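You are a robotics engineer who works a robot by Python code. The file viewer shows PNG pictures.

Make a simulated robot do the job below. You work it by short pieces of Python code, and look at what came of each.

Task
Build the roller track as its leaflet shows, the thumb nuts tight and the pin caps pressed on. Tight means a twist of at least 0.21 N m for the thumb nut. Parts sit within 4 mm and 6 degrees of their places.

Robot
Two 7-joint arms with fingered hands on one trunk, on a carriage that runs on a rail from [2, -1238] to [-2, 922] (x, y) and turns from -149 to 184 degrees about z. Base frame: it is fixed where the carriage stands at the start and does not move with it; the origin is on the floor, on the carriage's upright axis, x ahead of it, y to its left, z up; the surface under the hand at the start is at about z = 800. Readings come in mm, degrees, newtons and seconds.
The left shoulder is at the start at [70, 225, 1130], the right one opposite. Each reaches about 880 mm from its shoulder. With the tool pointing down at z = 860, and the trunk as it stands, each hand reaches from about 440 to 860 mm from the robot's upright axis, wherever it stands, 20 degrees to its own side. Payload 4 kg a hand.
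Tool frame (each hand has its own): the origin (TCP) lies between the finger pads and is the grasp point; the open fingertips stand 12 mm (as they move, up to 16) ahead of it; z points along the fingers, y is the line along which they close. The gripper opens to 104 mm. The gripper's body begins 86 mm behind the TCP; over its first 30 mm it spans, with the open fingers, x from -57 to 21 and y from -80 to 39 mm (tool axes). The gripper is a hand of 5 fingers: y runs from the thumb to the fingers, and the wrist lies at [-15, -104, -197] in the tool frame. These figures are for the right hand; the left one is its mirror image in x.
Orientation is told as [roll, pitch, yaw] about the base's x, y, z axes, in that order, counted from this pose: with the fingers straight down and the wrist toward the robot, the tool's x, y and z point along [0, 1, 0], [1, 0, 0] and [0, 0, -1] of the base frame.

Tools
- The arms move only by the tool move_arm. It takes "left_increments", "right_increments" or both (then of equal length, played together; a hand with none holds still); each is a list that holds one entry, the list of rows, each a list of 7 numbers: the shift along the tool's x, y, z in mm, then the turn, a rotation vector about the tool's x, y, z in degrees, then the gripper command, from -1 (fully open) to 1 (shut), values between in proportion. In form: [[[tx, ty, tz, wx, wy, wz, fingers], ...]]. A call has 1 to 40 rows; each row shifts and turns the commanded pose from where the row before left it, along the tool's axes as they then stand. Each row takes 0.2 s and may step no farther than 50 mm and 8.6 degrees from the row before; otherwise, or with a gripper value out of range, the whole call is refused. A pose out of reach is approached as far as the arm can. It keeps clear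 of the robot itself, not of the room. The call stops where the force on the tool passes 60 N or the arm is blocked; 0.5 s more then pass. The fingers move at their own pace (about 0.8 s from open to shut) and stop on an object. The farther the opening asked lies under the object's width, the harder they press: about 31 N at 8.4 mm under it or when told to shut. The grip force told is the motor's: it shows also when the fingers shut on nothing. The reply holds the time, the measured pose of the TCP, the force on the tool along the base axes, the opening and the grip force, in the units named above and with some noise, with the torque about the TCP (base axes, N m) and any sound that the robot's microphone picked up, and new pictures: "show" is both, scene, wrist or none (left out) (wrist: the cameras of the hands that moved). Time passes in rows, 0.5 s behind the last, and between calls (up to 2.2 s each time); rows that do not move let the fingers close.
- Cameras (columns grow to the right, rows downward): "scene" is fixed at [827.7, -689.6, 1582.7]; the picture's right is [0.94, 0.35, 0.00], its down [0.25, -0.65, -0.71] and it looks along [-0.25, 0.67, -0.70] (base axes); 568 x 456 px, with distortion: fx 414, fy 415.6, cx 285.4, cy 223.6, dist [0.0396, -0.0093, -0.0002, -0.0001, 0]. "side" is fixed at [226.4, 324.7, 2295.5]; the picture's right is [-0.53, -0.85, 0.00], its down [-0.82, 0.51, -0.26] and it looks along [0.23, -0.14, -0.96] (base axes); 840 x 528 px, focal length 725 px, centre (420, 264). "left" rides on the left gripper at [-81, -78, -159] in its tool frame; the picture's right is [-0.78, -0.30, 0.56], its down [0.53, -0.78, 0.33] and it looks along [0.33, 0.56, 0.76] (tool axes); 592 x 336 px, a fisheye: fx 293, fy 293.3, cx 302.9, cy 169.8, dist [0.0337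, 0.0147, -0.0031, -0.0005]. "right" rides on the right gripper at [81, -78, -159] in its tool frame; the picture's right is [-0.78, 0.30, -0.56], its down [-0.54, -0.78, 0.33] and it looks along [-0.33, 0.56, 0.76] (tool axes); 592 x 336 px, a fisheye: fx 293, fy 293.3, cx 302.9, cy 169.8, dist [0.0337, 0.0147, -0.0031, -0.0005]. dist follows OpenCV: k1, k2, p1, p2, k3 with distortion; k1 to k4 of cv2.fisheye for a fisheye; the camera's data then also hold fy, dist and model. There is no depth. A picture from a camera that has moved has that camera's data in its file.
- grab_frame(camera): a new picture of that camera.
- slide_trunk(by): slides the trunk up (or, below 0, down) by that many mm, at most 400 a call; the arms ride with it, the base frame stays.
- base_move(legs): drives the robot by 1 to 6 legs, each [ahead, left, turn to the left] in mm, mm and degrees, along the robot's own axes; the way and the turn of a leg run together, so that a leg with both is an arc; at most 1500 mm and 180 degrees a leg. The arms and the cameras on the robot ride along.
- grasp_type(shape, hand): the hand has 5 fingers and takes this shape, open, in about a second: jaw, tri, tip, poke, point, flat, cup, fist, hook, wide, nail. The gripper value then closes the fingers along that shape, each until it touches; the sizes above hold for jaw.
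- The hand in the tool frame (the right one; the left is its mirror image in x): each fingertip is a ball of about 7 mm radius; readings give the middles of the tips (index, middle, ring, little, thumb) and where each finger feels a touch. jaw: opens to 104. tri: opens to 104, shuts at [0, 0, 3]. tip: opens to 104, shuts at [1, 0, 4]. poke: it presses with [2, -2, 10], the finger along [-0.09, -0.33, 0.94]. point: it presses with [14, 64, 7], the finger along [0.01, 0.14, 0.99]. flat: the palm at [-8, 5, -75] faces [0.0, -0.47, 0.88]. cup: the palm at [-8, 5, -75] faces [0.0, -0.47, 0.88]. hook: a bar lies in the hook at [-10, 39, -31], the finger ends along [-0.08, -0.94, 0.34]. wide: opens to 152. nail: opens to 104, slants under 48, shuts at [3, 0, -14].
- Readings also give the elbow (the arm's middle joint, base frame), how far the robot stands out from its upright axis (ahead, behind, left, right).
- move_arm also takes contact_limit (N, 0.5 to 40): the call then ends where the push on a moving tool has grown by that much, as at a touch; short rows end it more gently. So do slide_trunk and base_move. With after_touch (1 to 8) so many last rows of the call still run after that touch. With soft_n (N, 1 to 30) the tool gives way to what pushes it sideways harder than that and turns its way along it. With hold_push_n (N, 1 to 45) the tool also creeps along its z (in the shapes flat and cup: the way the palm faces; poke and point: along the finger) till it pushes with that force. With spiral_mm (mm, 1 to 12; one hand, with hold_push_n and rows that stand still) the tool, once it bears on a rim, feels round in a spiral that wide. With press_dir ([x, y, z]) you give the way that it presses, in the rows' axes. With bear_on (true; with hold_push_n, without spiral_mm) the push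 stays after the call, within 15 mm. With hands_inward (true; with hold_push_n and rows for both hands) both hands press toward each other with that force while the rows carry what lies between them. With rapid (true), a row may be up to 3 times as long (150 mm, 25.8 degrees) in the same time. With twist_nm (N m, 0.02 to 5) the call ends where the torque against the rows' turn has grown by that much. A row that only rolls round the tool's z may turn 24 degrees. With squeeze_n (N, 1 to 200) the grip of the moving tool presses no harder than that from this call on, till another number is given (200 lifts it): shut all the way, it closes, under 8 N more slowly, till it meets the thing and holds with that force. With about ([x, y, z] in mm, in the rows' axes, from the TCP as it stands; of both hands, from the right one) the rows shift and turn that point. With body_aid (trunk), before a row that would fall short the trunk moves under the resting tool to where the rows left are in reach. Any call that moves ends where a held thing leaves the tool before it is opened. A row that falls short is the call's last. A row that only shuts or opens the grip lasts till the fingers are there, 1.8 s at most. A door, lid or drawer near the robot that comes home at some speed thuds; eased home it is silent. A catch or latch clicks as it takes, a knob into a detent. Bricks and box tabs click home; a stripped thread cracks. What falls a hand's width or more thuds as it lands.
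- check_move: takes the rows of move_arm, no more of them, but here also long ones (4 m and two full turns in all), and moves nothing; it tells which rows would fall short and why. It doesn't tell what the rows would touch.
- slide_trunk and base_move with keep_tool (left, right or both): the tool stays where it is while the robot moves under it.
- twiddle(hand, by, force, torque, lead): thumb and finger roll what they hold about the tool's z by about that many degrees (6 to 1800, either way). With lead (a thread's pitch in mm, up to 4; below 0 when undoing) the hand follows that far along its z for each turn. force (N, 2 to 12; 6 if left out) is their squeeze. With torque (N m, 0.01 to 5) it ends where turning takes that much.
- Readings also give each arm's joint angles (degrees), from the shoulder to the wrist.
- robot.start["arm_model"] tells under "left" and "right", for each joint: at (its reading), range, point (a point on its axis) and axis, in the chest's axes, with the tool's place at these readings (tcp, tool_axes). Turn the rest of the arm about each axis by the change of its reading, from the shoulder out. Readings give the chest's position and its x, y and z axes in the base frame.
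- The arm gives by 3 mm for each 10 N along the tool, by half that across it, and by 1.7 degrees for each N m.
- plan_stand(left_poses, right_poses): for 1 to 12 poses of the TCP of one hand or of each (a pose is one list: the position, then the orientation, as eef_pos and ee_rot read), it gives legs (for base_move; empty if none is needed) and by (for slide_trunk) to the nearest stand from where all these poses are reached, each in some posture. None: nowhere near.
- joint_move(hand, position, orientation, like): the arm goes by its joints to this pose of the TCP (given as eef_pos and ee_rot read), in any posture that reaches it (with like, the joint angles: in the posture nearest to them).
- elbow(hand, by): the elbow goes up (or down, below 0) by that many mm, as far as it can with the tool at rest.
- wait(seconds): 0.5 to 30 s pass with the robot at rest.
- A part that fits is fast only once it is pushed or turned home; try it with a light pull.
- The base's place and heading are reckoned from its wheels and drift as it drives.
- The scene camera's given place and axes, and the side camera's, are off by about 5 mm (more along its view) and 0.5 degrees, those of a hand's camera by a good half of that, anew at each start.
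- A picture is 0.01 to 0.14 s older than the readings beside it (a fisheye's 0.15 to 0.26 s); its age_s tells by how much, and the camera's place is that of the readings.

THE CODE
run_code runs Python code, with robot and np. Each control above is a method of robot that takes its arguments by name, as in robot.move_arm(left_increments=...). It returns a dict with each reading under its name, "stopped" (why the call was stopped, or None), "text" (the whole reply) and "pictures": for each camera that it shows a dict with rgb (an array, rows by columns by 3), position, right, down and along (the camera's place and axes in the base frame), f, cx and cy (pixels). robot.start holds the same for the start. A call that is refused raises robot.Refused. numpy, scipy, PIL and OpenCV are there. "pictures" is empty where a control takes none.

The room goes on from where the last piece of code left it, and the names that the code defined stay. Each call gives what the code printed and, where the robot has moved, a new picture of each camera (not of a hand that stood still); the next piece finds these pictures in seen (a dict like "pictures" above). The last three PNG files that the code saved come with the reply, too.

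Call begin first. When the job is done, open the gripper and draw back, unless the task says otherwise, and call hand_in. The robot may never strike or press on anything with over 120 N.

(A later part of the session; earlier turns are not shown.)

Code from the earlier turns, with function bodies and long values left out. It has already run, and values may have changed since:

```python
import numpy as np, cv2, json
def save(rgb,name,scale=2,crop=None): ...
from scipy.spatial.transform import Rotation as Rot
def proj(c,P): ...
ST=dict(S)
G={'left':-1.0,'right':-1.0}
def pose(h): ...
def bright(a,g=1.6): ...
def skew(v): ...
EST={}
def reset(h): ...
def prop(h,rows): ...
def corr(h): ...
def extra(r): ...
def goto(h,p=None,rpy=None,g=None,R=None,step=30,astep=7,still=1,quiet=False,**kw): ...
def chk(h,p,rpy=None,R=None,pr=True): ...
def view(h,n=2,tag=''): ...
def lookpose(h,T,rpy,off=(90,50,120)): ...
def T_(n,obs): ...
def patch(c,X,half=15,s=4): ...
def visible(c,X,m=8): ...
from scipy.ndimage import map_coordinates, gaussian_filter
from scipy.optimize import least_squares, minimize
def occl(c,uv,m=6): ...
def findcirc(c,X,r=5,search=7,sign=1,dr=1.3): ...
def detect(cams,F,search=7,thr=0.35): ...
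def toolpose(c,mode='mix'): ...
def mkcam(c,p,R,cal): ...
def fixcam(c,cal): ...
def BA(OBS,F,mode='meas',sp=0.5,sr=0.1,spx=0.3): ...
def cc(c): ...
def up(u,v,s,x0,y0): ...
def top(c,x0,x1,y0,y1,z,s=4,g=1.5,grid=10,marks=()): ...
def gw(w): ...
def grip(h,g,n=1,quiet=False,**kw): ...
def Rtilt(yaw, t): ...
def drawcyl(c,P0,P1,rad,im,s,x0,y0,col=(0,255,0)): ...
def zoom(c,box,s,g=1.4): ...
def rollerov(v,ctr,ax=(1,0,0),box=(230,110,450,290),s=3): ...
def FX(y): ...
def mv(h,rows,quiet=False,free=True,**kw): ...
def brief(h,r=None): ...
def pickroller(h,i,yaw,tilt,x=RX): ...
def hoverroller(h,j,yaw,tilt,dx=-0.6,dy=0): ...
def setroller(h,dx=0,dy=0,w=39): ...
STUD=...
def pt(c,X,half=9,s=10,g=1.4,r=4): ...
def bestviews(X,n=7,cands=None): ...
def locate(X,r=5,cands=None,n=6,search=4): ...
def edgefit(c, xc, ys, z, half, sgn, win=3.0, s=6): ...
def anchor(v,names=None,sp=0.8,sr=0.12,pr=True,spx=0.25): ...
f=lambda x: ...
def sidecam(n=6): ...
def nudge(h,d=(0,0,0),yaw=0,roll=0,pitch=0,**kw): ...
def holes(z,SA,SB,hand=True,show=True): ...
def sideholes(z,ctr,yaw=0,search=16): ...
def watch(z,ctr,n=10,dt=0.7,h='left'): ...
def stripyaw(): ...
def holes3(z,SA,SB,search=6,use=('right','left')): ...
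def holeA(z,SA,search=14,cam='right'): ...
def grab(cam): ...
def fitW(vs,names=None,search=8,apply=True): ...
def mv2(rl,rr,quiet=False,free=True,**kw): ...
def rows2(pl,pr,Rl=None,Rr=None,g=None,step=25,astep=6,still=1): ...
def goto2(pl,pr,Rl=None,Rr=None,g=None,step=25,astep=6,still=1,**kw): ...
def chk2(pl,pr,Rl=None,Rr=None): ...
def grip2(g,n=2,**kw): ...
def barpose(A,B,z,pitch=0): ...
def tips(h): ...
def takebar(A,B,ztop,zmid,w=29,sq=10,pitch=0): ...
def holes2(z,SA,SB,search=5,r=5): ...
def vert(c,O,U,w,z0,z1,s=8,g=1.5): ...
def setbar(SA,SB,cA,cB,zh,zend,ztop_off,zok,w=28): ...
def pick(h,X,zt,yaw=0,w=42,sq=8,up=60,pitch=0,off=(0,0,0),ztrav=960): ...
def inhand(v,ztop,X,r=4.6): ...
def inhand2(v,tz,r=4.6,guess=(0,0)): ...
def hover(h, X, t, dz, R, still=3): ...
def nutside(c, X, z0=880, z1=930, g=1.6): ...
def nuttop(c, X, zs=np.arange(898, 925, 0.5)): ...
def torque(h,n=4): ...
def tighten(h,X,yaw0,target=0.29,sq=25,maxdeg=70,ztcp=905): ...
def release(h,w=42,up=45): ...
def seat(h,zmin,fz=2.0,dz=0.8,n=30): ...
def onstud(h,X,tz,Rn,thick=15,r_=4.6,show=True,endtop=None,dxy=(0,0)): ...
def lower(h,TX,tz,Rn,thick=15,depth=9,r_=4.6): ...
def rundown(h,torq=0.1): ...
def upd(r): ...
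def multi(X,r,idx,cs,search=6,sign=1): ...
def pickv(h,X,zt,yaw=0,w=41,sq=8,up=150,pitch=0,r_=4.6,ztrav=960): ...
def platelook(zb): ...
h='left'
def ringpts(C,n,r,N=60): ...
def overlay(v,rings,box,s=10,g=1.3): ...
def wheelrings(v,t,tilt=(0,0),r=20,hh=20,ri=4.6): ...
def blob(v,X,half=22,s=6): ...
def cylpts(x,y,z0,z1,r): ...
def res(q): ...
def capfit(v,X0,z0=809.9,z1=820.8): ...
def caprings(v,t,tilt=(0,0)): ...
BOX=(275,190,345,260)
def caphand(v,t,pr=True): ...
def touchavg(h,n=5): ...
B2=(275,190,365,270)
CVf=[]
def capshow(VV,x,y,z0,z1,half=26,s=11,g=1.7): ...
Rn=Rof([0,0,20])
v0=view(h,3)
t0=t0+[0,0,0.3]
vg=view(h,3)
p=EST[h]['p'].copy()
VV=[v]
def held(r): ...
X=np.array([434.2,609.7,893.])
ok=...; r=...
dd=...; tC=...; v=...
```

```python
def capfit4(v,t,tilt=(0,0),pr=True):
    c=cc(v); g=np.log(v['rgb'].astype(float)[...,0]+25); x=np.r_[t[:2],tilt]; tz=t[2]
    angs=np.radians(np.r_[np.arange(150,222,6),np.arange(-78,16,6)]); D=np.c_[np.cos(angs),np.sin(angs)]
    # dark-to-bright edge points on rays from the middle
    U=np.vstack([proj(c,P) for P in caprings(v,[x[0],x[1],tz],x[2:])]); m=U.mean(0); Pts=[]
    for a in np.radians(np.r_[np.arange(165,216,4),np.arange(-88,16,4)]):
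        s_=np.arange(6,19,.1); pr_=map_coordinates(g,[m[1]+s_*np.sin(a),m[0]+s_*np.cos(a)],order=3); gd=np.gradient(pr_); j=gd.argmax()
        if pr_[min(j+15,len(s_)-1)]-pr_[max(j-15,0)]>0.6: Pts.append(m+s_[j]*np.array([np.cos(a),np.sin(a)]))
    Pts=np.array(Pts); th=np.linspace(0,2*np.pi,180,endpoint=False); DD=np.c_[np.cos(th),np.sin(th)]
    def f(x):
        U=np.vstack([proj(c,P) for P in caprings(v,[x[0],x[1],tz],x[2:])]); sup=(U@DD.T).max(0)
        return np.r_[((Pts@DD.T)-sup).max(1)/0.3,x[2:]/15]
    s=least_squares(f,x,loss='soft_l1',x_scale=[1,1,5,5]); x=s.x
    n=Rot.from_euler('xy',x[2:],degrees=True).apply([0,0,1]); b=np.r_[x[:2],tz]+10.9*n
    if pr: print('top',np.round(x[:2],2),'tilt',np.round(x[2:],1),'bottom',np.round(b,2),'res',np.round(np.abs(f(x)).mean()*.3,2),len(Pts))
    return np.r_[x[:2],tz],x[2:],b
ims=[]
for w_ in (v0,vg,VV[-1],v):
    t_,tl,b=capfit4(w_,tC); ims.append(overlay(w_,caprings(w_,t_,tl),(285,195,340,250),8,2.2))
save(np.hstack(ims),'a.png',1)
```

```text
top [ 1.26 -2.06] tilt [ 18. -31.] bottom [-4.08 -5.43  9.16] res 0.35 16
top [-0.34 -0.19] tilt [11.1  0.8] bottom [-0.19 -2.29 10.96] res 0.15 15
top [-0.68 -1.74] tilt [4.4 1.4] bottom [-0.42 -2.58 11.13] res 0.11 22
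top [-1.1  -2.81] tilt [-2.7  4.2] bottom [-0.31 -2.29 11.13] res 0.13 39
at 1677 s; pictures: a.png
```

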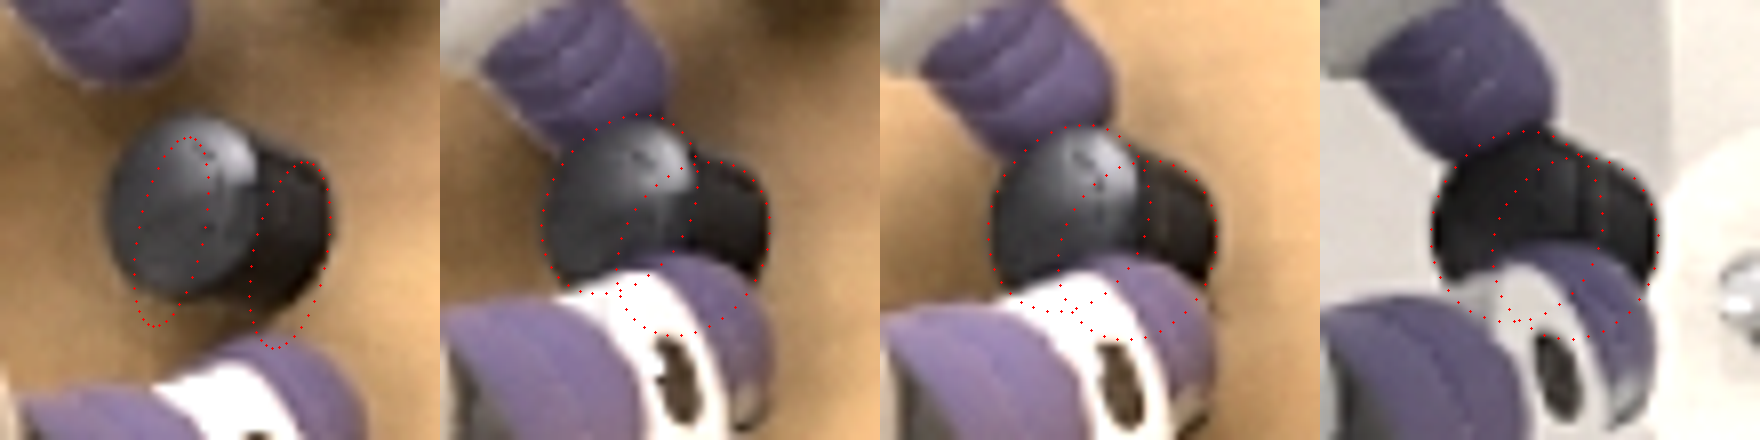

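```python
TX=X+[0.2,0,0]+dd*[1,1,0]*0.6
tU=np.array([-0.5,-1.9,0.27])
r=hover(h,TX,tU,11+6,Rn)
v1=view(h,3); tC=caphand(v1,tC); t_,tl,b=capfit4(v1,tC); ta=touchavg(h,4); print(ta)
tt=np.mean(ta[0],0); tU=np.r_[0.7*(b[:2]+tC[:2])/2+0.3*tt[:2],0.27]; print(tU)
pp,RR=toolpose(v1); print('EST-meas',EST[h]['p']-pp)
r=goto(h,TX+[0,0,11+3.5]-Rn@tU,R=Rn,still=2,free=False)
v1=view(h,3); caphand(v1,tC)
if held(r):
    r=goto(h,EST[h]['p']+[0,0,-11],step=0.5,still=0,contact_limit=1.8,free=False)
    print('cap bottom',EST[h]['p'][2]-tC[2]-10.9, ST['left_eef_pos'])
    r=nudge(h,[0,0,0]); print(touchavg(h,3))
v=view(h,3)
save(np.hstack([overlay(w_,caprings(w_,tC)+[ringpts(X-[0,0,13.5],[0,0,1],4,24),ringpts(X-[0,0,13.5],[0,0,1],20,60)],B2,10,1.9) for w_ in (v1,v)]),'a.png',1)
```

```text
l: p=[435.17, 611.22, 910.16] rot=[0.2, 0.0, 20.24] F=[0.5, -0.3, -0.3] T=[0.02, -0.01, 0.0] w=9.4 gf=4.8 left_touch: [[-1.8, 5.1, 4.1], -, -, -, [-0.6, -9.7, 2.4]]
cap in hand [-0.79 -2.66  0.27] res px 0.21 3.47 17
top [-1.23 -3.12] tilt [-3.7  4.7] bottom [-0.35 -2.42 11.11] res 0.17 38
([[-0.2, 5.6, 4.0], [-0.2, -9.2, 3.0]], [[-1.3, 10.2, 3.6], [0.3, -13.4, 1.9]])
[-0.46 -2.32  0.27]
EST-meas [0.37 0.02 0.03]
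l: p=[436.97, 609.52, 908.16] rot=[0.2, 0.0, 20.24] F=[0.0, 0.1, -0.2] T=[0.0, 0.02, 0.03] w=9.9 gf=3.2 left_touch: [[0.3, 6.0, 4.3], -, -, -, [0.1, -8.9, 2.9]]
cap in hand [-0.44 -2.95  0.27] res px 0.27 1.93 17
l: p=[436.77, 609.52, 896.96] rot=[0.2, 0.0, 20.24] F=[-0.3, -0.1, 0.3] T=[-0.03, 0.01, -0.03] w=11.1 gf=2.8 left_touch: [[-1.6, 6.0, 4.3], -, -, -, [-0.1, -9.8, 2.7]]
cap bottom 885.6 [436.77, 609.52, 896.96]
l: p=[436.77, 609.52, 896.96] rot=[0.2, 0.0, 20.24] F=[-0.5, -0.2, 0.6] T=[-0.04, 0.03, -0.02] w=11.1 gf=3.0 left_touch: [[-0.3, 6.1, 3.6], -, -, -, [0.3, -10.7, 3.3]]
([[-1.1, 6.1, 3.8], [0.5, -9.9, 2.9]], [[-1.3, 10.2, 3.6], [0.0, -12.8, 3.0]])
at 1687 s; pictures: scene, left, side, a.png
```

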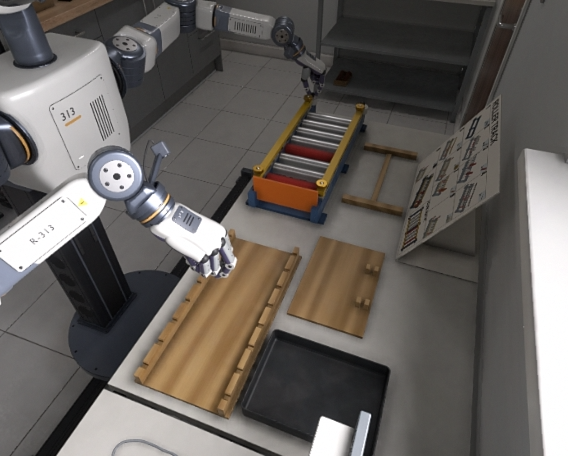

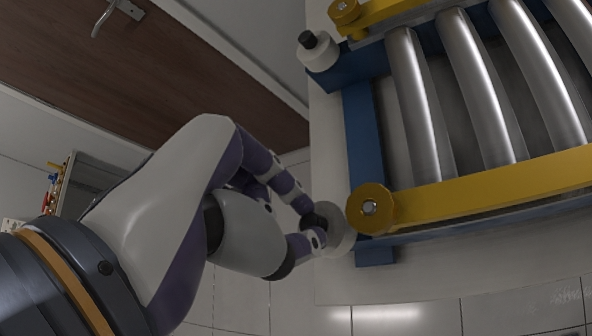

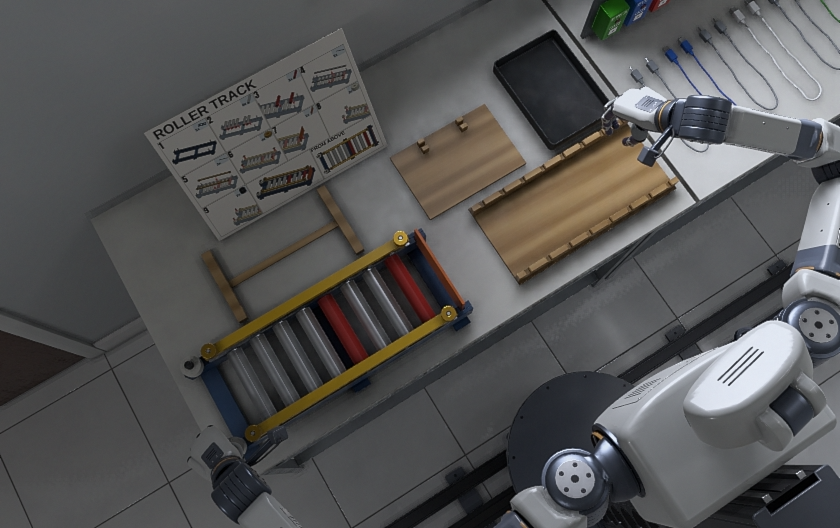

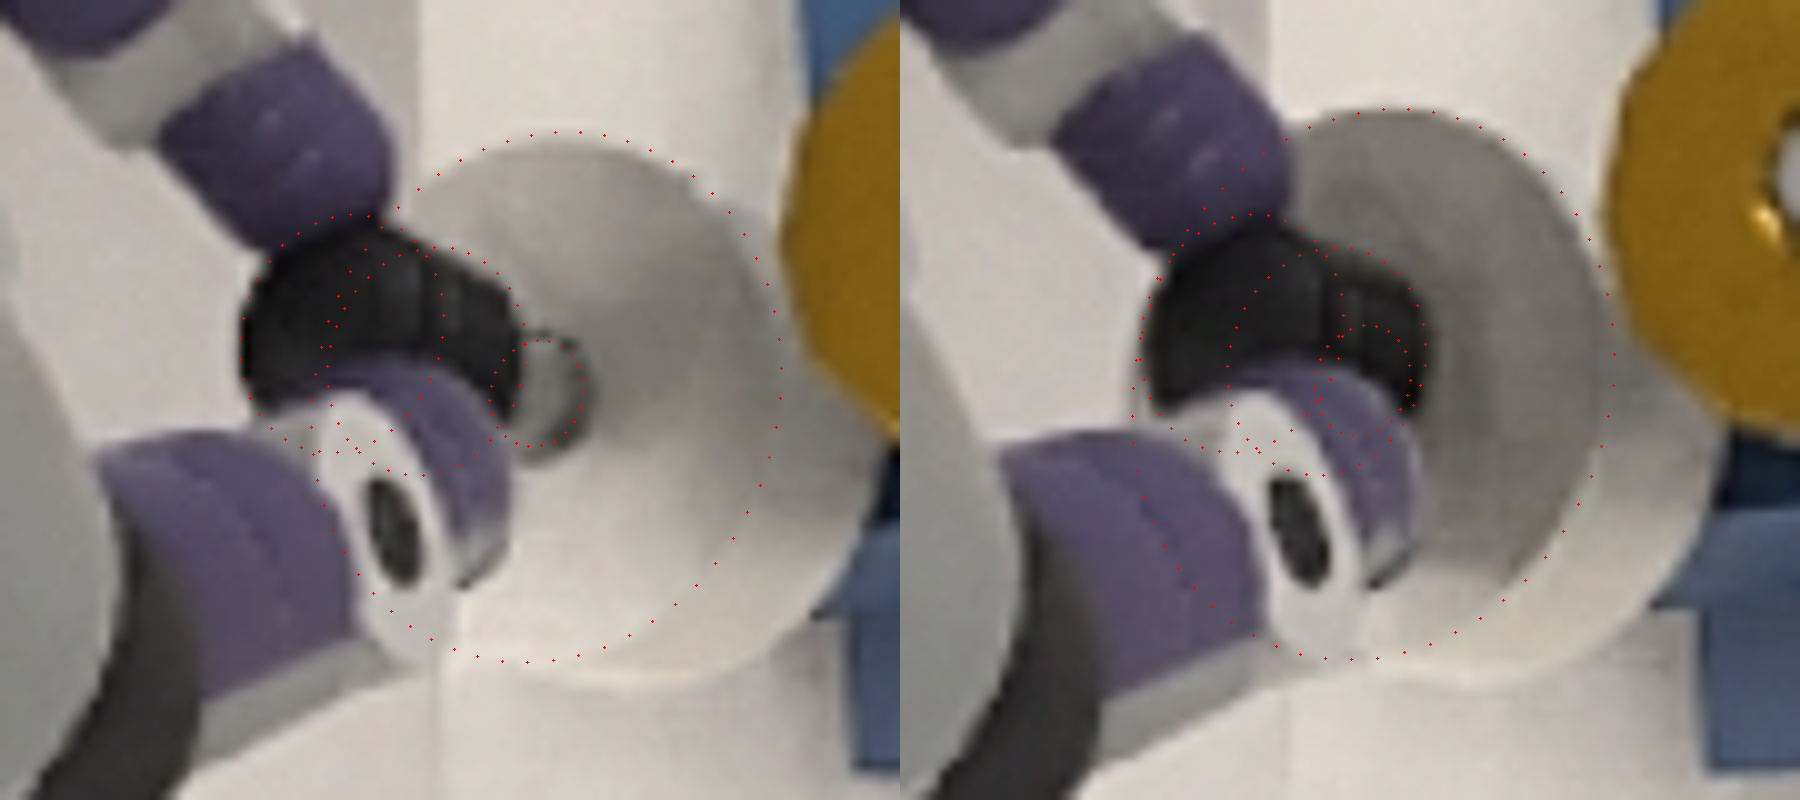

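```python
for k in range(9):
    F=np.array(ST[h+'_mean force'])
    r=nudge(h,[*np.clip(0.15*F[:2],-.4,.4),-0.7],quiet=True); print(round(EST[h]['p'][2],2),r[h+'_eef_pos'][2],r[h+'_mean force'],r[h+'_grasp_force'],r.get('left_touch'))
    if r[h+'_mean force'][2]>1.8: break
grip(h,gw(26),3); goto(h,EST[h]['p']+[0,0,12],step=4,still=0,quiet=True)
CVn=[]
goto(h,[434,610,925],step=10,still=3); CVn.append(view(h,3))
goto(h,[410,660,935],step=15,still=3); CVn.append(view(h,3))
goto(h,[385,585,935],step=15,still=3); CVn.append(view(h,3))
save(capshow(CVn,434.2,609.7,882,892.9),'a.png',1)
```

```text
896.07 896.56 [-0.57, -0.05, 0.78] 3.1 [[-1.3, 5.3, 4.6], None, None, None, [-0.1, -10.6, 3.0]]
895.37 896.56 [-0.8, -0.56, 1.87] 5.2 [[-0.3, 5.1, 4.3], None, None, None, [0.2, -9.7, 2.9]]
l: p=[437.37, 610.62, 895.66] rot=[0.2, 0.0, 20.24] F=[-0.1, -0.2, 0.6] T=[0.03, -0.01, -0.03] w=27.8 gf=0.1 
l: p=[433.37, 608.82, 925.96] rot=[0.2, 0.0, 20.24] F=[-0.1, -0.3, 0.2] T=[0.04, 0.0, 0.02] w=27.8 gf=0.1 
l: p=[409.84, 659.9, 933.66] rot=[0.2, 0.0, 20.24] F=[0.2, 0.2, 0.0] T=[-0.03, -0.05, 0.02] w=27.8 gf=0.0 
l: p=[384.59, 585.89, 933.76] rot=[0.0, -0.1, 19.94] F=[0.1, -0.0, -0.0] T=[0.01, 0.0, 0.0] w=27.8 gf=0.1
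at 1697 s; pictures: scene, left, side, a.png
```

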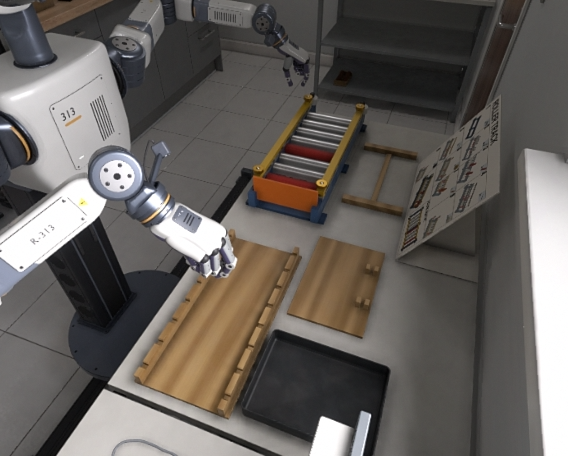

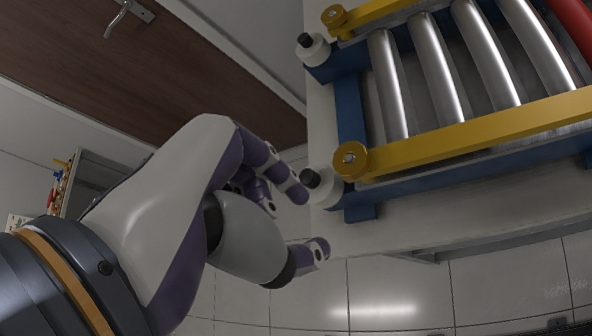

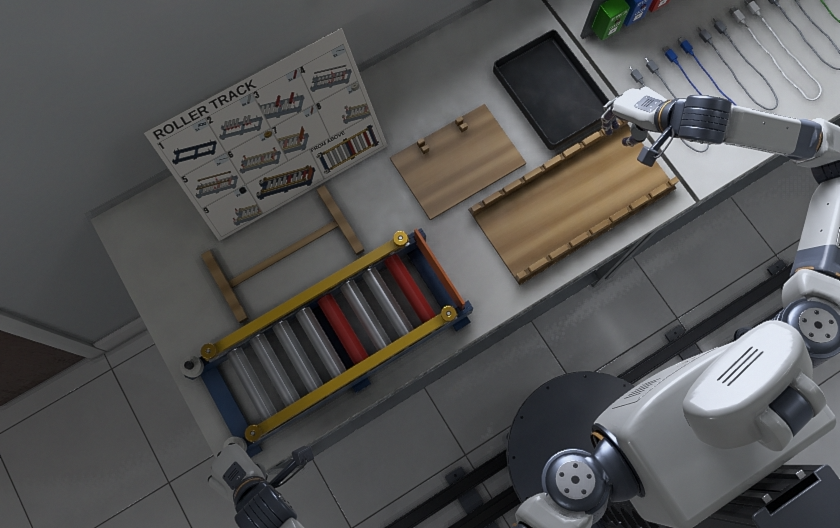

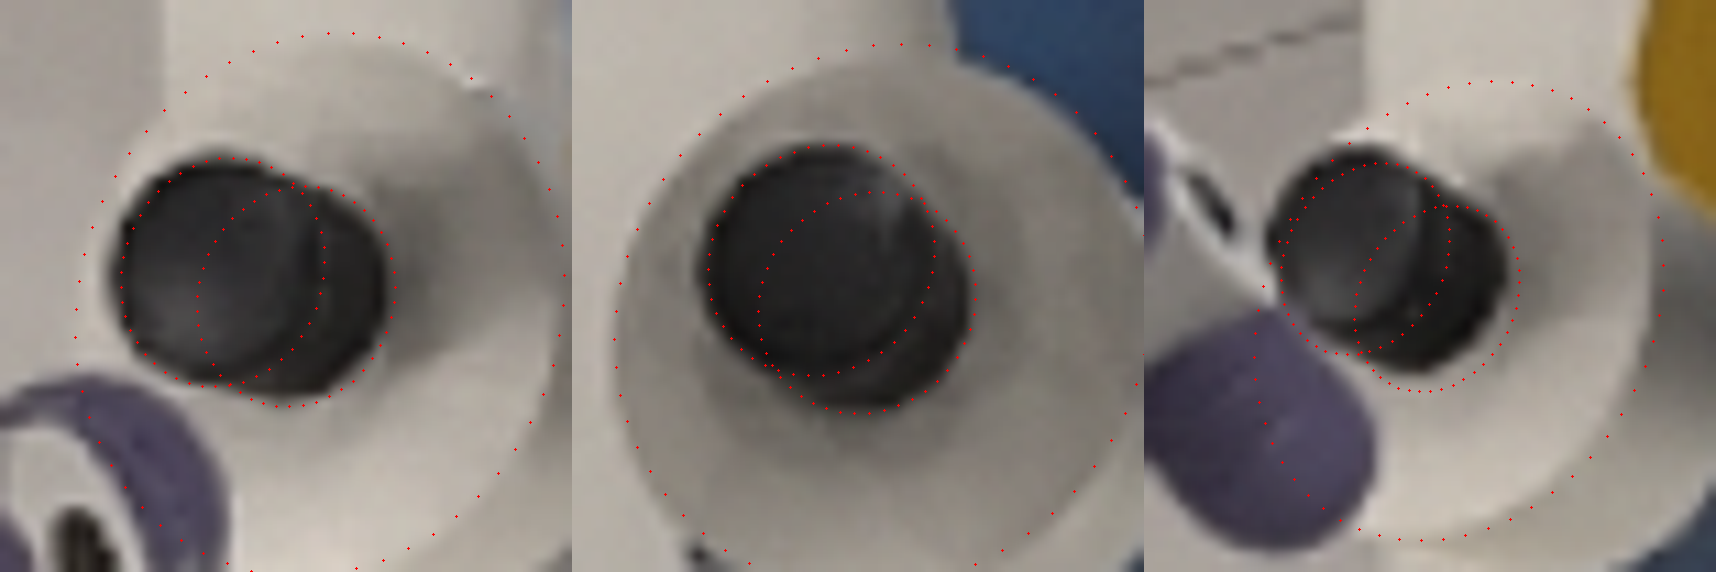

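```python
goto(h,[434,610,975],R=Rn,step=15,still=1,quiet=True)
r=upd(robot.grasp_type(shape='poke',hand=h)); G[h]=-1; print(ST['left_fingertips'])
r=grip(h,-1,3); print(ST['left_fingertips'])
tipP=np.array(ST['left_fingertips'][0]); print(tipP)
Xc=np.array([434.4,609.7,897.])
goto(h,Xc+[0,0,7+14]-Rn@tipP,R=Rn,step=10,still=3); print(ST['left_fingertips'])
v=view(h,3); pp,RR=toolpose(v); C=pp+RR@np.array(ST['left_fingertips'][0]); print('tip centre',C)
d=C-cc(v)['position']
save(overlay(v,[ringpts(C,d,7,30),cylpts(434.2,609.7,884,895,8.04)],(255,170,385,280),9,1.8),'a.png',1)
```

```text
[[-1.8, 4.2, 4.8], [8.9, -3.3, -41.9], [25.4, -7.2, -51.6], [38.3, -9.1, -54.9], [-12.5, 0.3, -37.5]]
l: p=[434.17, 609.62, 973.86] rot=[0.0, -0.1, 19.94] F=[-0.1, 0.3, 0.0] T=[0.0, 0.0, 0.01] w=0.0 gf=0.0 
[[-1.5, 0.9, 2.9], [9.4, -4.1, -47.2], [24.7, -6.7, -54.8], [37.4, -9.4, -60.4], [-5.6, -2.5, -41.9]]
[-1.5  0.9  2.9]
l: p=[433.87, 610.72, 920.76] rot=[0.0, 0.0, 19.94] F=[0.1, 0.2, -0.0] T=[-0.04, -0.01, 0.02] w=0.0 gf=0.0 
[[-1.5, 0.9, 2.9], [9.4, -4.1, -47.2], [24.7, -6.7, -54.8], [37.4, -9.4, -60.4], [-5.6, -2.5, -41.9]]
tip centre [434.66 608.83 918.19]
at 1702 s; pictures: scene, left, side, a.png
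```

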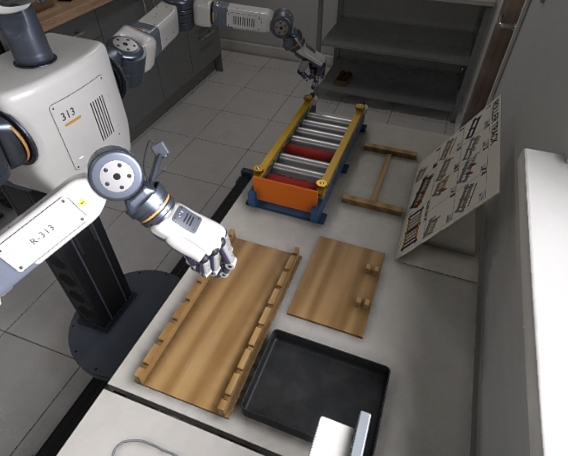

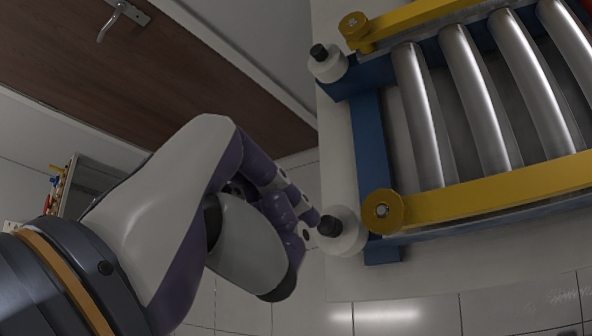

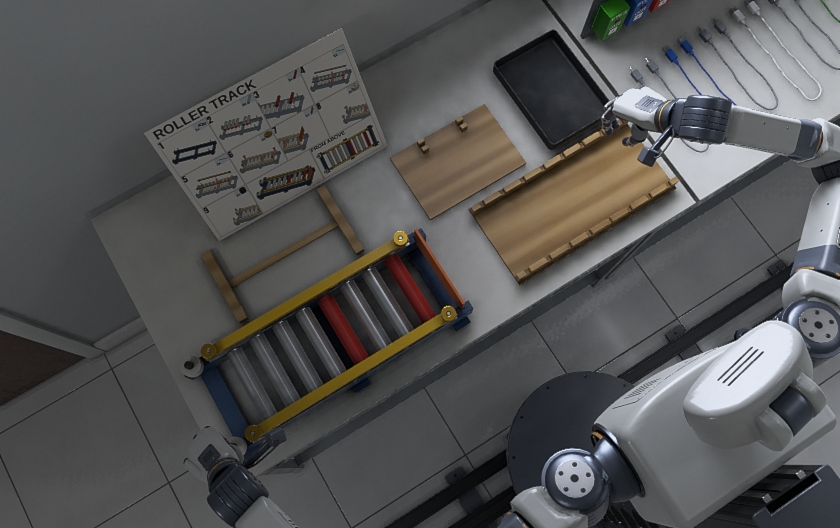

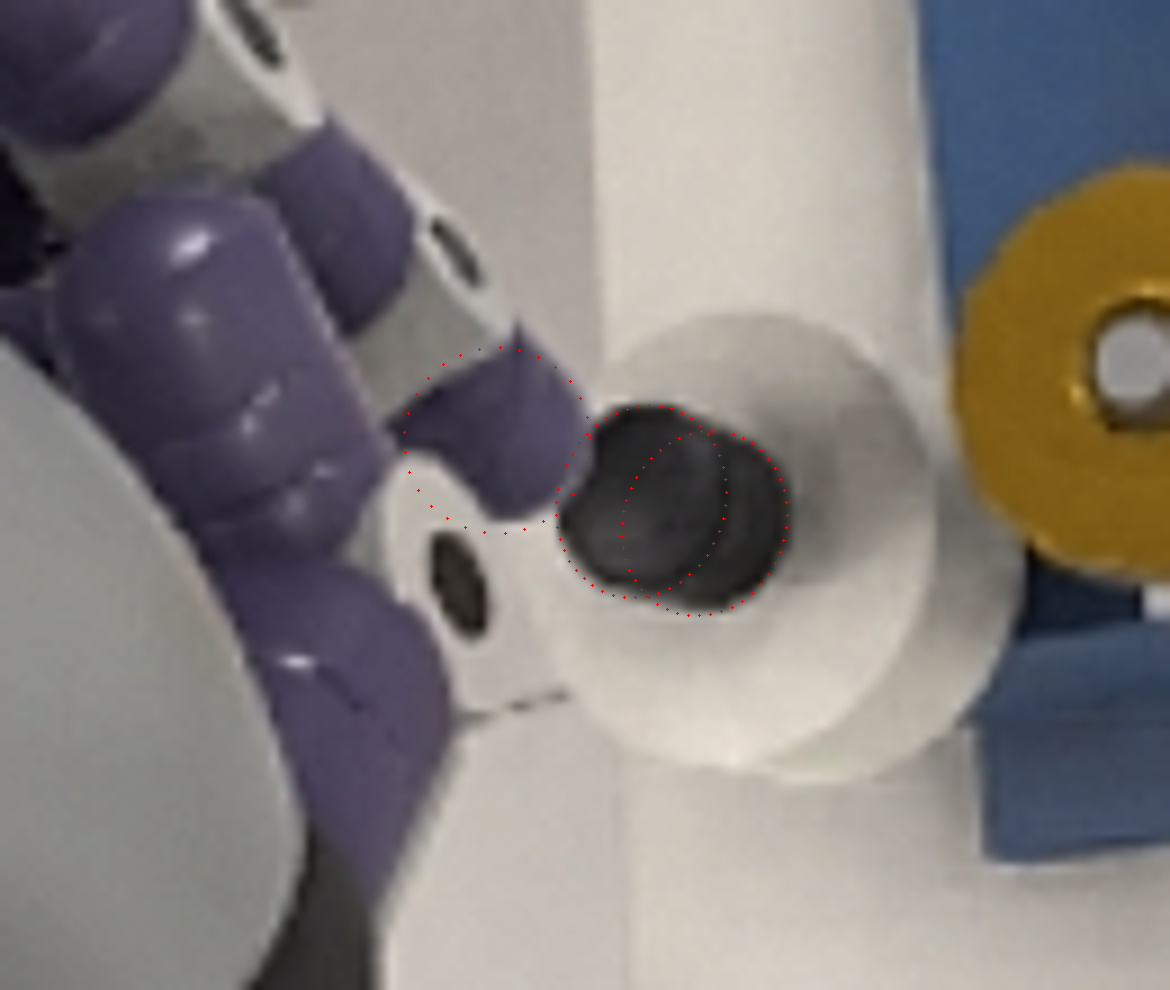

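```python
def press(h,Xc,Rn,fmax=20):
    goto(h,np.array([Xc[0],Xc[1],914.])-Rn@[-1.8,-0.5,0],R=Rn,step=6,still=2,quiet=True)
    r=goto(h,EST[h]['p']+[0,0,-13],step=0.8,still=0,contact_limit=2,free=False)
    for k in range(22):
        F=np.array(ST[h+'_mean force']) if k else np.zeros(3)
        r=nudge(h,[0,0,-0.9],quiet=True); print(round(EST[h]['p'][2],1),r[h+'_eef_pos'][2],r[h+'_mean force'],(r.get('left_touch') or [None])[0],r['left_fingertips'][0])
        F=np.array(r[h+'_mean force'])
        if F[2]>fmax or r['stopped'] or np.linalg.norm(F[:2])>8: break
    v=view(h,2)
    goto(h,[*EST[h]['p'][:2],925],step=3,still=2,free=False); return v
vp=press(h,Xc,Rn,18)
v=view(h,3)
save(np.hstack([overlay(w_,[cylpts(434.2,609.7,882,893,8.04)],(275,180,375,270),8,1.8) for w_ in (vp,v)]),'a.png',1)
```

```text
l: p=[434.77, 611.72, 905.86] rot=[0.0, -0.1, 19.94] F=[1.0, -0.4, 0.4] T=[-0.02, 0.0, 0.02] w=0.0 gf=0.0 STOP=stopped in row 12 (left hand): touch;'s line, as far along as the tool got left_touch: [[-2.2, 2.7, 9.6], -, -, -, -]
905.0 907.16 [0.14, -0.21, 2.52] [-3.6, 2.7, 10.8] [-2.5, -0.4, 3.1]
904.1 907.46 [0.77, -0.29, 3.13] [-2.8, 5.1, 11.4] [-2.5, 0.7, 3.4]
903.2 907.26 [1.37, -0.44, 4.66] [-2.8, 4.5, 11.3] [-2.5, 0.7, 3.4]
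902.3 907.16 [1.57, -0.19, 5.95] [-3.1, 4.0, 10.5] [-2.5, 0.7, 3.4]
901.4 907.06 [0.89, -0.79, 7.27] [-3.3, 3.6, 10.6] [-2.5, 0.7, 3.4]
900.5 907.36 [2.05, -0.16, 9.13] [-2.7, 3.8, 10.5] [-1.5, 0.0, 3.5]
899.6 907.16 [2.13, 0.16, 9.17] [-2.6, 4.4, 11.1] [-1.5, 0.0, 3.5]
898.7 907.16 [1.38, -0.01, 10.45] [-3.4, 3.7, 10.7] [-2.4, 0.8, 4.0]
897.8 907.46 [1.26, 0.05, 12.32] [-3.7, 3.9, 10.5] [-2.4, 0.8, 4.0]
896.9 906.36 [2.54, 1.13, 13.32] [-2.8, 2.2, 11.2] [-2.4, 0.8, 4.0]
896.0 906.26 [3.62, -0.2, 12.78] [-2.8, 3.2, 10.0] [-1.6, -1.2, 2.1]
895.1 905.36 [3.02, 0.97, 15.46] [-3.8, 3.4, 11.0] [-1.9, 0.9, 2.9]
894.2 905.46 [1.48, 0.13, 16.43] [-3.1, 3.8, 10.4] [-1.9, 0.9, 2.9]
893.3 905.16 [1.8, 0.27, 16.9] [-2.7, 3.8, 11.3] [-1.9, 0.9, 2.9]
892.4 905.06 [1.35, 0.15, 19.01] [-2.8, 3.0, 10.7] [-2.1, -1.2, 3.3]
l: p=[433.87, 611.62, 926.26] rot=[-0.2, -0.1, 19.84] F=[-0.4, -0.3, -0.3] T=[-0.02, 0.01, 0.03] w=0.0 gf=0.1
at 1724 s; pictures: scene, left, side, a.png
```

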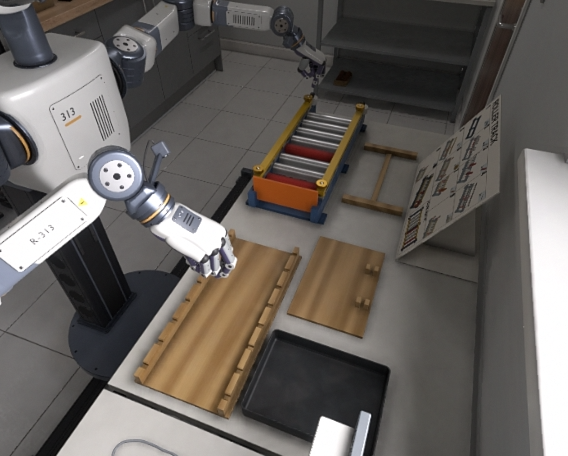

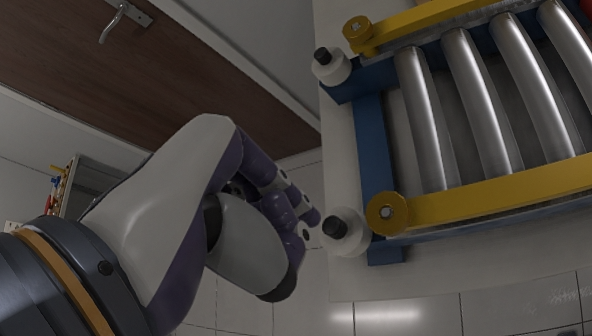

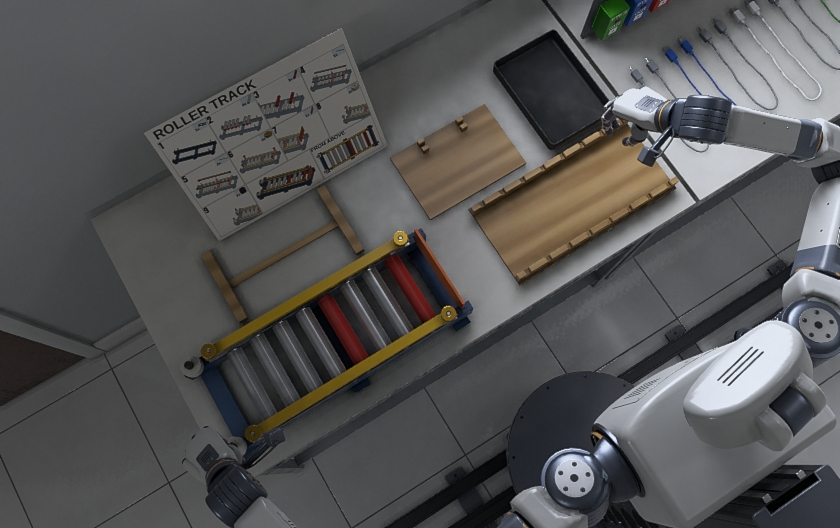

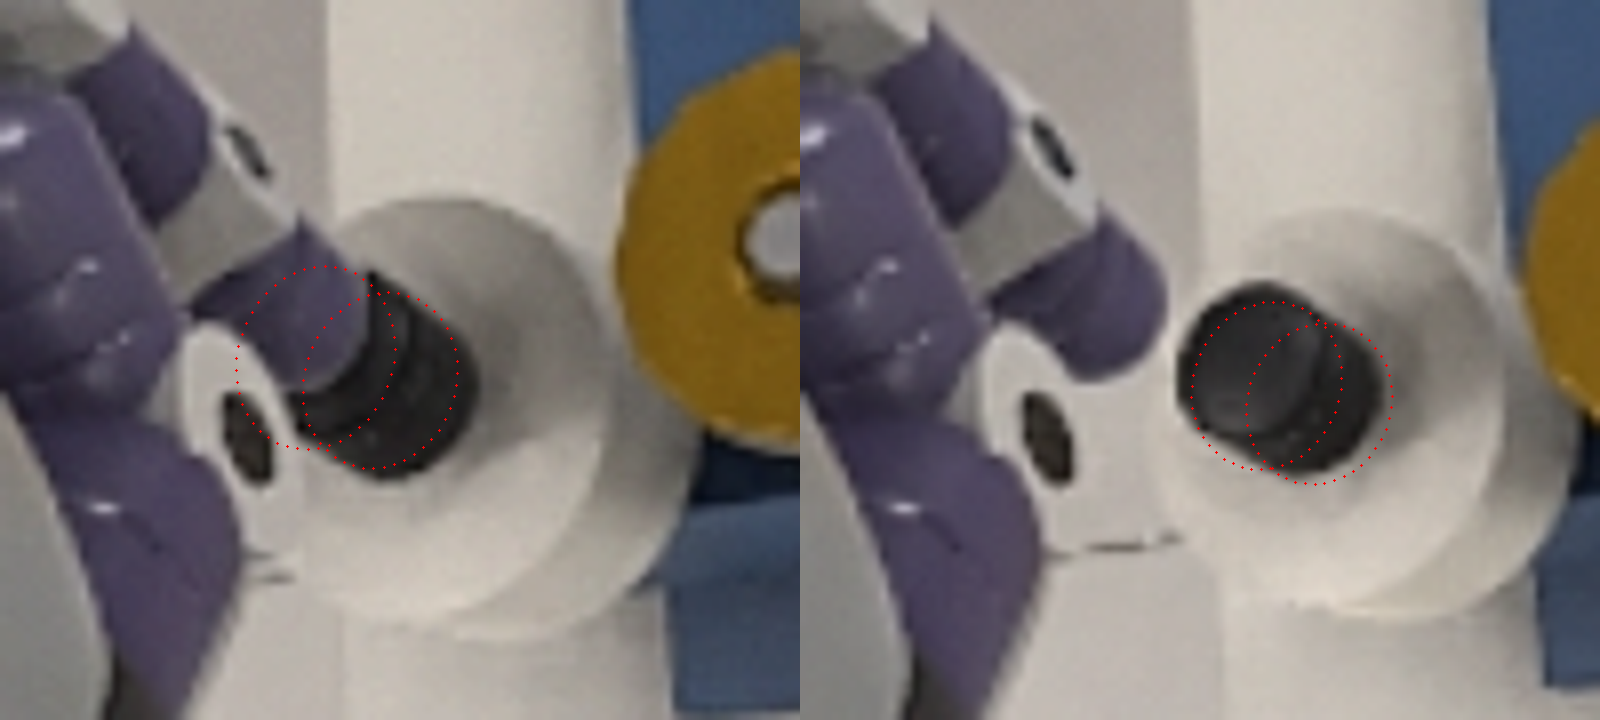

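```python
def capviews(h,X,Rn,offs=((0,20,935),(-25,55,935),(25,45,935),(-45,15,935))):
    VV=[]
    for dx,dy,z in offs:
        goto(h,[X[0]+dx,X[1]+dy,z],R=Rn,step=15,still=3,quiet=True); VV.append(view(h,3))
    return VV
def blob2(v,X,half=24):
    c=cc(v); m=proj(c,np.array([X],float))[0]; g=np.log(v['rgb'].astype(float)[...,0]+25); P=[]
    for a in np.linspace(0,2*np.pi,60,endpoint=False):
        s_=np.arange(5,half,.1); pr_=map_coordinates(g,[m[1]+s_*np.sin(a),m[0]+s_*np.cos(a)],order=3); gd=np.gradient(pr_); j=gd.argmax()
        P.append(m+s_[j]*np.array([np.cos(a),np.sin(a)]))
    return np.array(P)
def captilt(VV,X,pr=True):
    CS2=[cc(v_) for v_ in VV]; PP=[blob2(v_,[X[0],X[1],888.5]) for v_ in VV]
    th=np.linspace(0,2*np.pi,120,endpoint=False); DD=np.c_[np.cos(th),np.sin(th)]
    def rings(x,i):
        n=np.array([np.tan(np.radians(x[3])),np.tan(np.radians(x[4])),1]); n/=np.linalg.norm(n); C=x[:3]+x[5+3*i:8+3*i]
        return [ringpts(C+5.45*n,n,8.04,48),ringpts(C-5.45*n,n,8.04,48)]
    def f(x):
        o=[]
        for i,c in enumerate(CS2):
            U=proj(c,np.vstack(rings(x,i))); o.append(((PP[i]@DD.T)-(U@DD.T).max(0)).max(1)/0.3)
        return np.r_[np.concatenate(o),x[5:]/0.45]
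    s=least_squares(f,np.r_[X[0],X[1],888.5,0,0,np.zeros(3*len(VV))],loss='cauchy',x_scale=np.r_[1,1,1,5,5,np.ones(3*len(VV))]); x=s.x
    if pr: print('centre',np.round(x[:3],2),'lean toward +x,+y (deg)',np.round(x[3:5],1),'res',np.round(np.median(np.abs(f(x)))*.3,2))
    row=[]
    for i,v_ in enumerate(VV):
        u=proj(CS2[i],np.array([x[:3]]))[0]; b=(int(u[0]-22),int(u[1]-22),int(u[0]+22),int(u[1]+22)); row.append(overlay(v_,rings(x,i),b,10,1.8))
    return x[:5],np.hstack(row)
print('far cap'); xf,imf=captilt(CVf,[614,610])
print('near before press'); xn0,imn0=captilt(CVn,[434.2,609.7])
CVn2=capviews(h,[434.2,609.7],Rn); xn,imn=captilt(CVn2,[434.2,609.7])
save(np.vstack([imf,imn0]),'a.png',1); save(imn,'b.png',1)
```

```text
far cap
centre [614.2  611.41 886.4 ] lean toward +x,+y (deg) [0.  1.3] res 0.18
near before press
centre [434.89 611.38 885.93] lean toward +x,+y (deg) [0.  0.3] res 0.21
centre [435.5  610.09 887.18] lean toward +x,+y (deg) [8.  0.5] res 0.16
at 1730 s; pictures: scene, left, side, a.png, b.png
```

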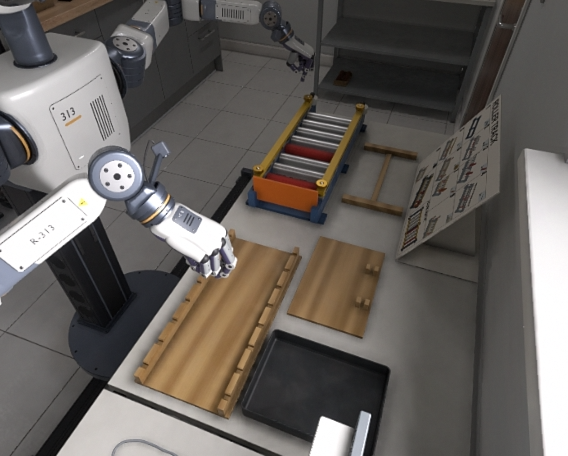

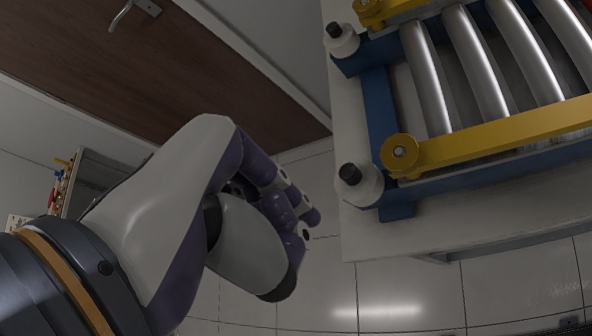

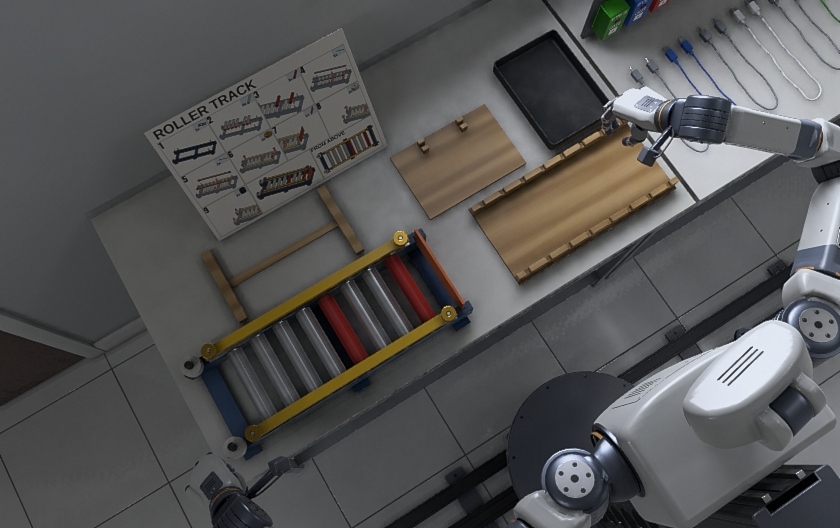

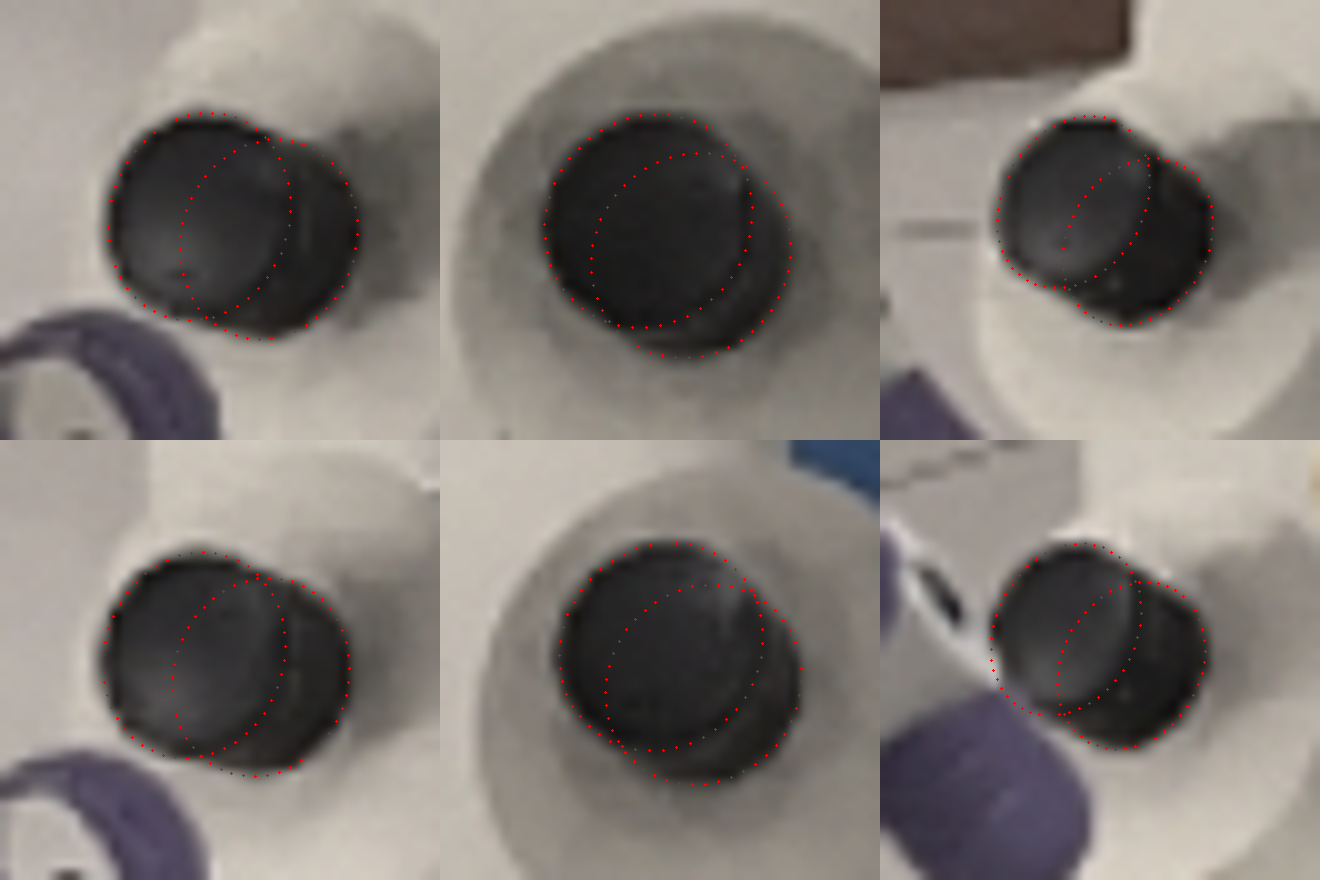

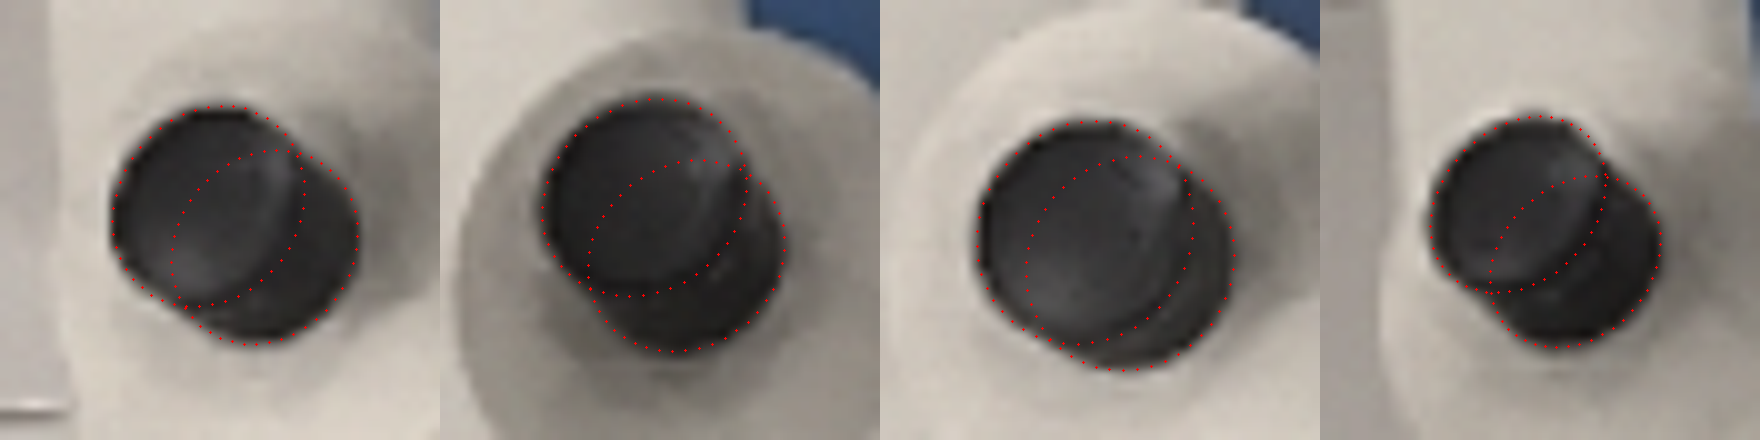

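```python
def press(h,Xc,Rn,fmax=20,tp=(-3,3.7,0),dz=1.0):
    goto(h,np.array([Xc[0],Xc[1],930.])-Rn@np.array(tp),R=Rn,step=12,still=1,quiet=True)
    goto(h,np.array([Xc[0],Xc[1],914.])-Rn@np.array(tp),R=Rn,step=6,still=2,quiet=True)
    r=goto(h,EST[h]['p']+[0,0,-13],step=0.8,still=0,contact_limit=2,free=False)
    snapped=False
    for k in range(24):
        r=nudge(h,[0,0,-dz],quiet=True); t_=(r.get('left_touch') or [None])[0]
        pp,RR=pose(h)
        print(round(EST[h]['p'][2],1),r[h+'_eef_pos'][2],r[h+'_mean force'],t_,None if t_ is None else np.round(pp+RR@t_,1))
        F=np.array(r[h+'_mean force']); snapped|='snap' in r['text']
        if F[2]>fmax or r['stopped'] or np.linalg.norm(F[:2])>8 or (snapped and F[2]>10): break
    v=view(h,2)
    goto(h,[*EST[h]['p'][:2],925],step=3,still=2,free=False); return v
vp=press(h,[433.0,610.0],Rn,20)
CVn3=capviews(h,[434.2,609.7],Rn); xn,imn=captilt(CVn3,[434.2,609.7])
save(overlay(vp,[],(275,180,375,270),8,1.8),'a.png',1); save(imn,'b.png',1)
```

```text
l: p=[428.47, 610.71, 907.46] rot=[-0.2, -0.1, 19.84] F=[-0.5, -0.5, -0.3] T=[-0.01, -0.02, 0.01] w=0.0 gf=0.1 STOP=stopped in row 11 (left hand): touch;'s line, as far along as the tool got left_touch: [[-5.1, 3.9, 11.3], -, -, -, -]
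906.5 906.26 [0.07, -0.05, 0.55] [-5.0, 3.5, 9.7] [433.6 606.9 896.6]
905.5 907.46 [-0.17, 0.07, 3.8] [-5.1, 4.1, 10.9] [432.1 607.4 896.6]
904.5 907.66 [-0.54, 0.08, 4.74] [-4.3, 3.6, 10.8] [431.5 608.  896.9]
903.5 907.56 [-1.0, 0.05, 5.68] [-5.7, 3.8, 11.0] [432.3 606.7 896.6]
902.5 907.56 [-0.66, -0.17, 8.07] [-4.8, 4.2, 10.5] [432.  607.8 897.1]
   [sound] heard: snap
901.5 907.46 [-1.43, 0.44, 9.37] [-4.6, 4.6, 11.1] [432.4 608.4 896.4]
900.5 907.36 [-1.51, 0.93, 10.96] [-4.3, 2.7, 11.3] [430.9 608.2 896.1]
l: p=[428.17, 611.51, 924.76] rot=[0.0, -0.1, 19.84] F=[-0.0, 0.2, 0.0] T=[-0.02, 0.02, -0.03] w=0.0 gf=0.2 
centre [435.31 610.56 886.25] lean toward +x,+y (deg) [0.3 1.1] res 0.18
at 1750 s; pictures: scene, side, a.png, b.png
```

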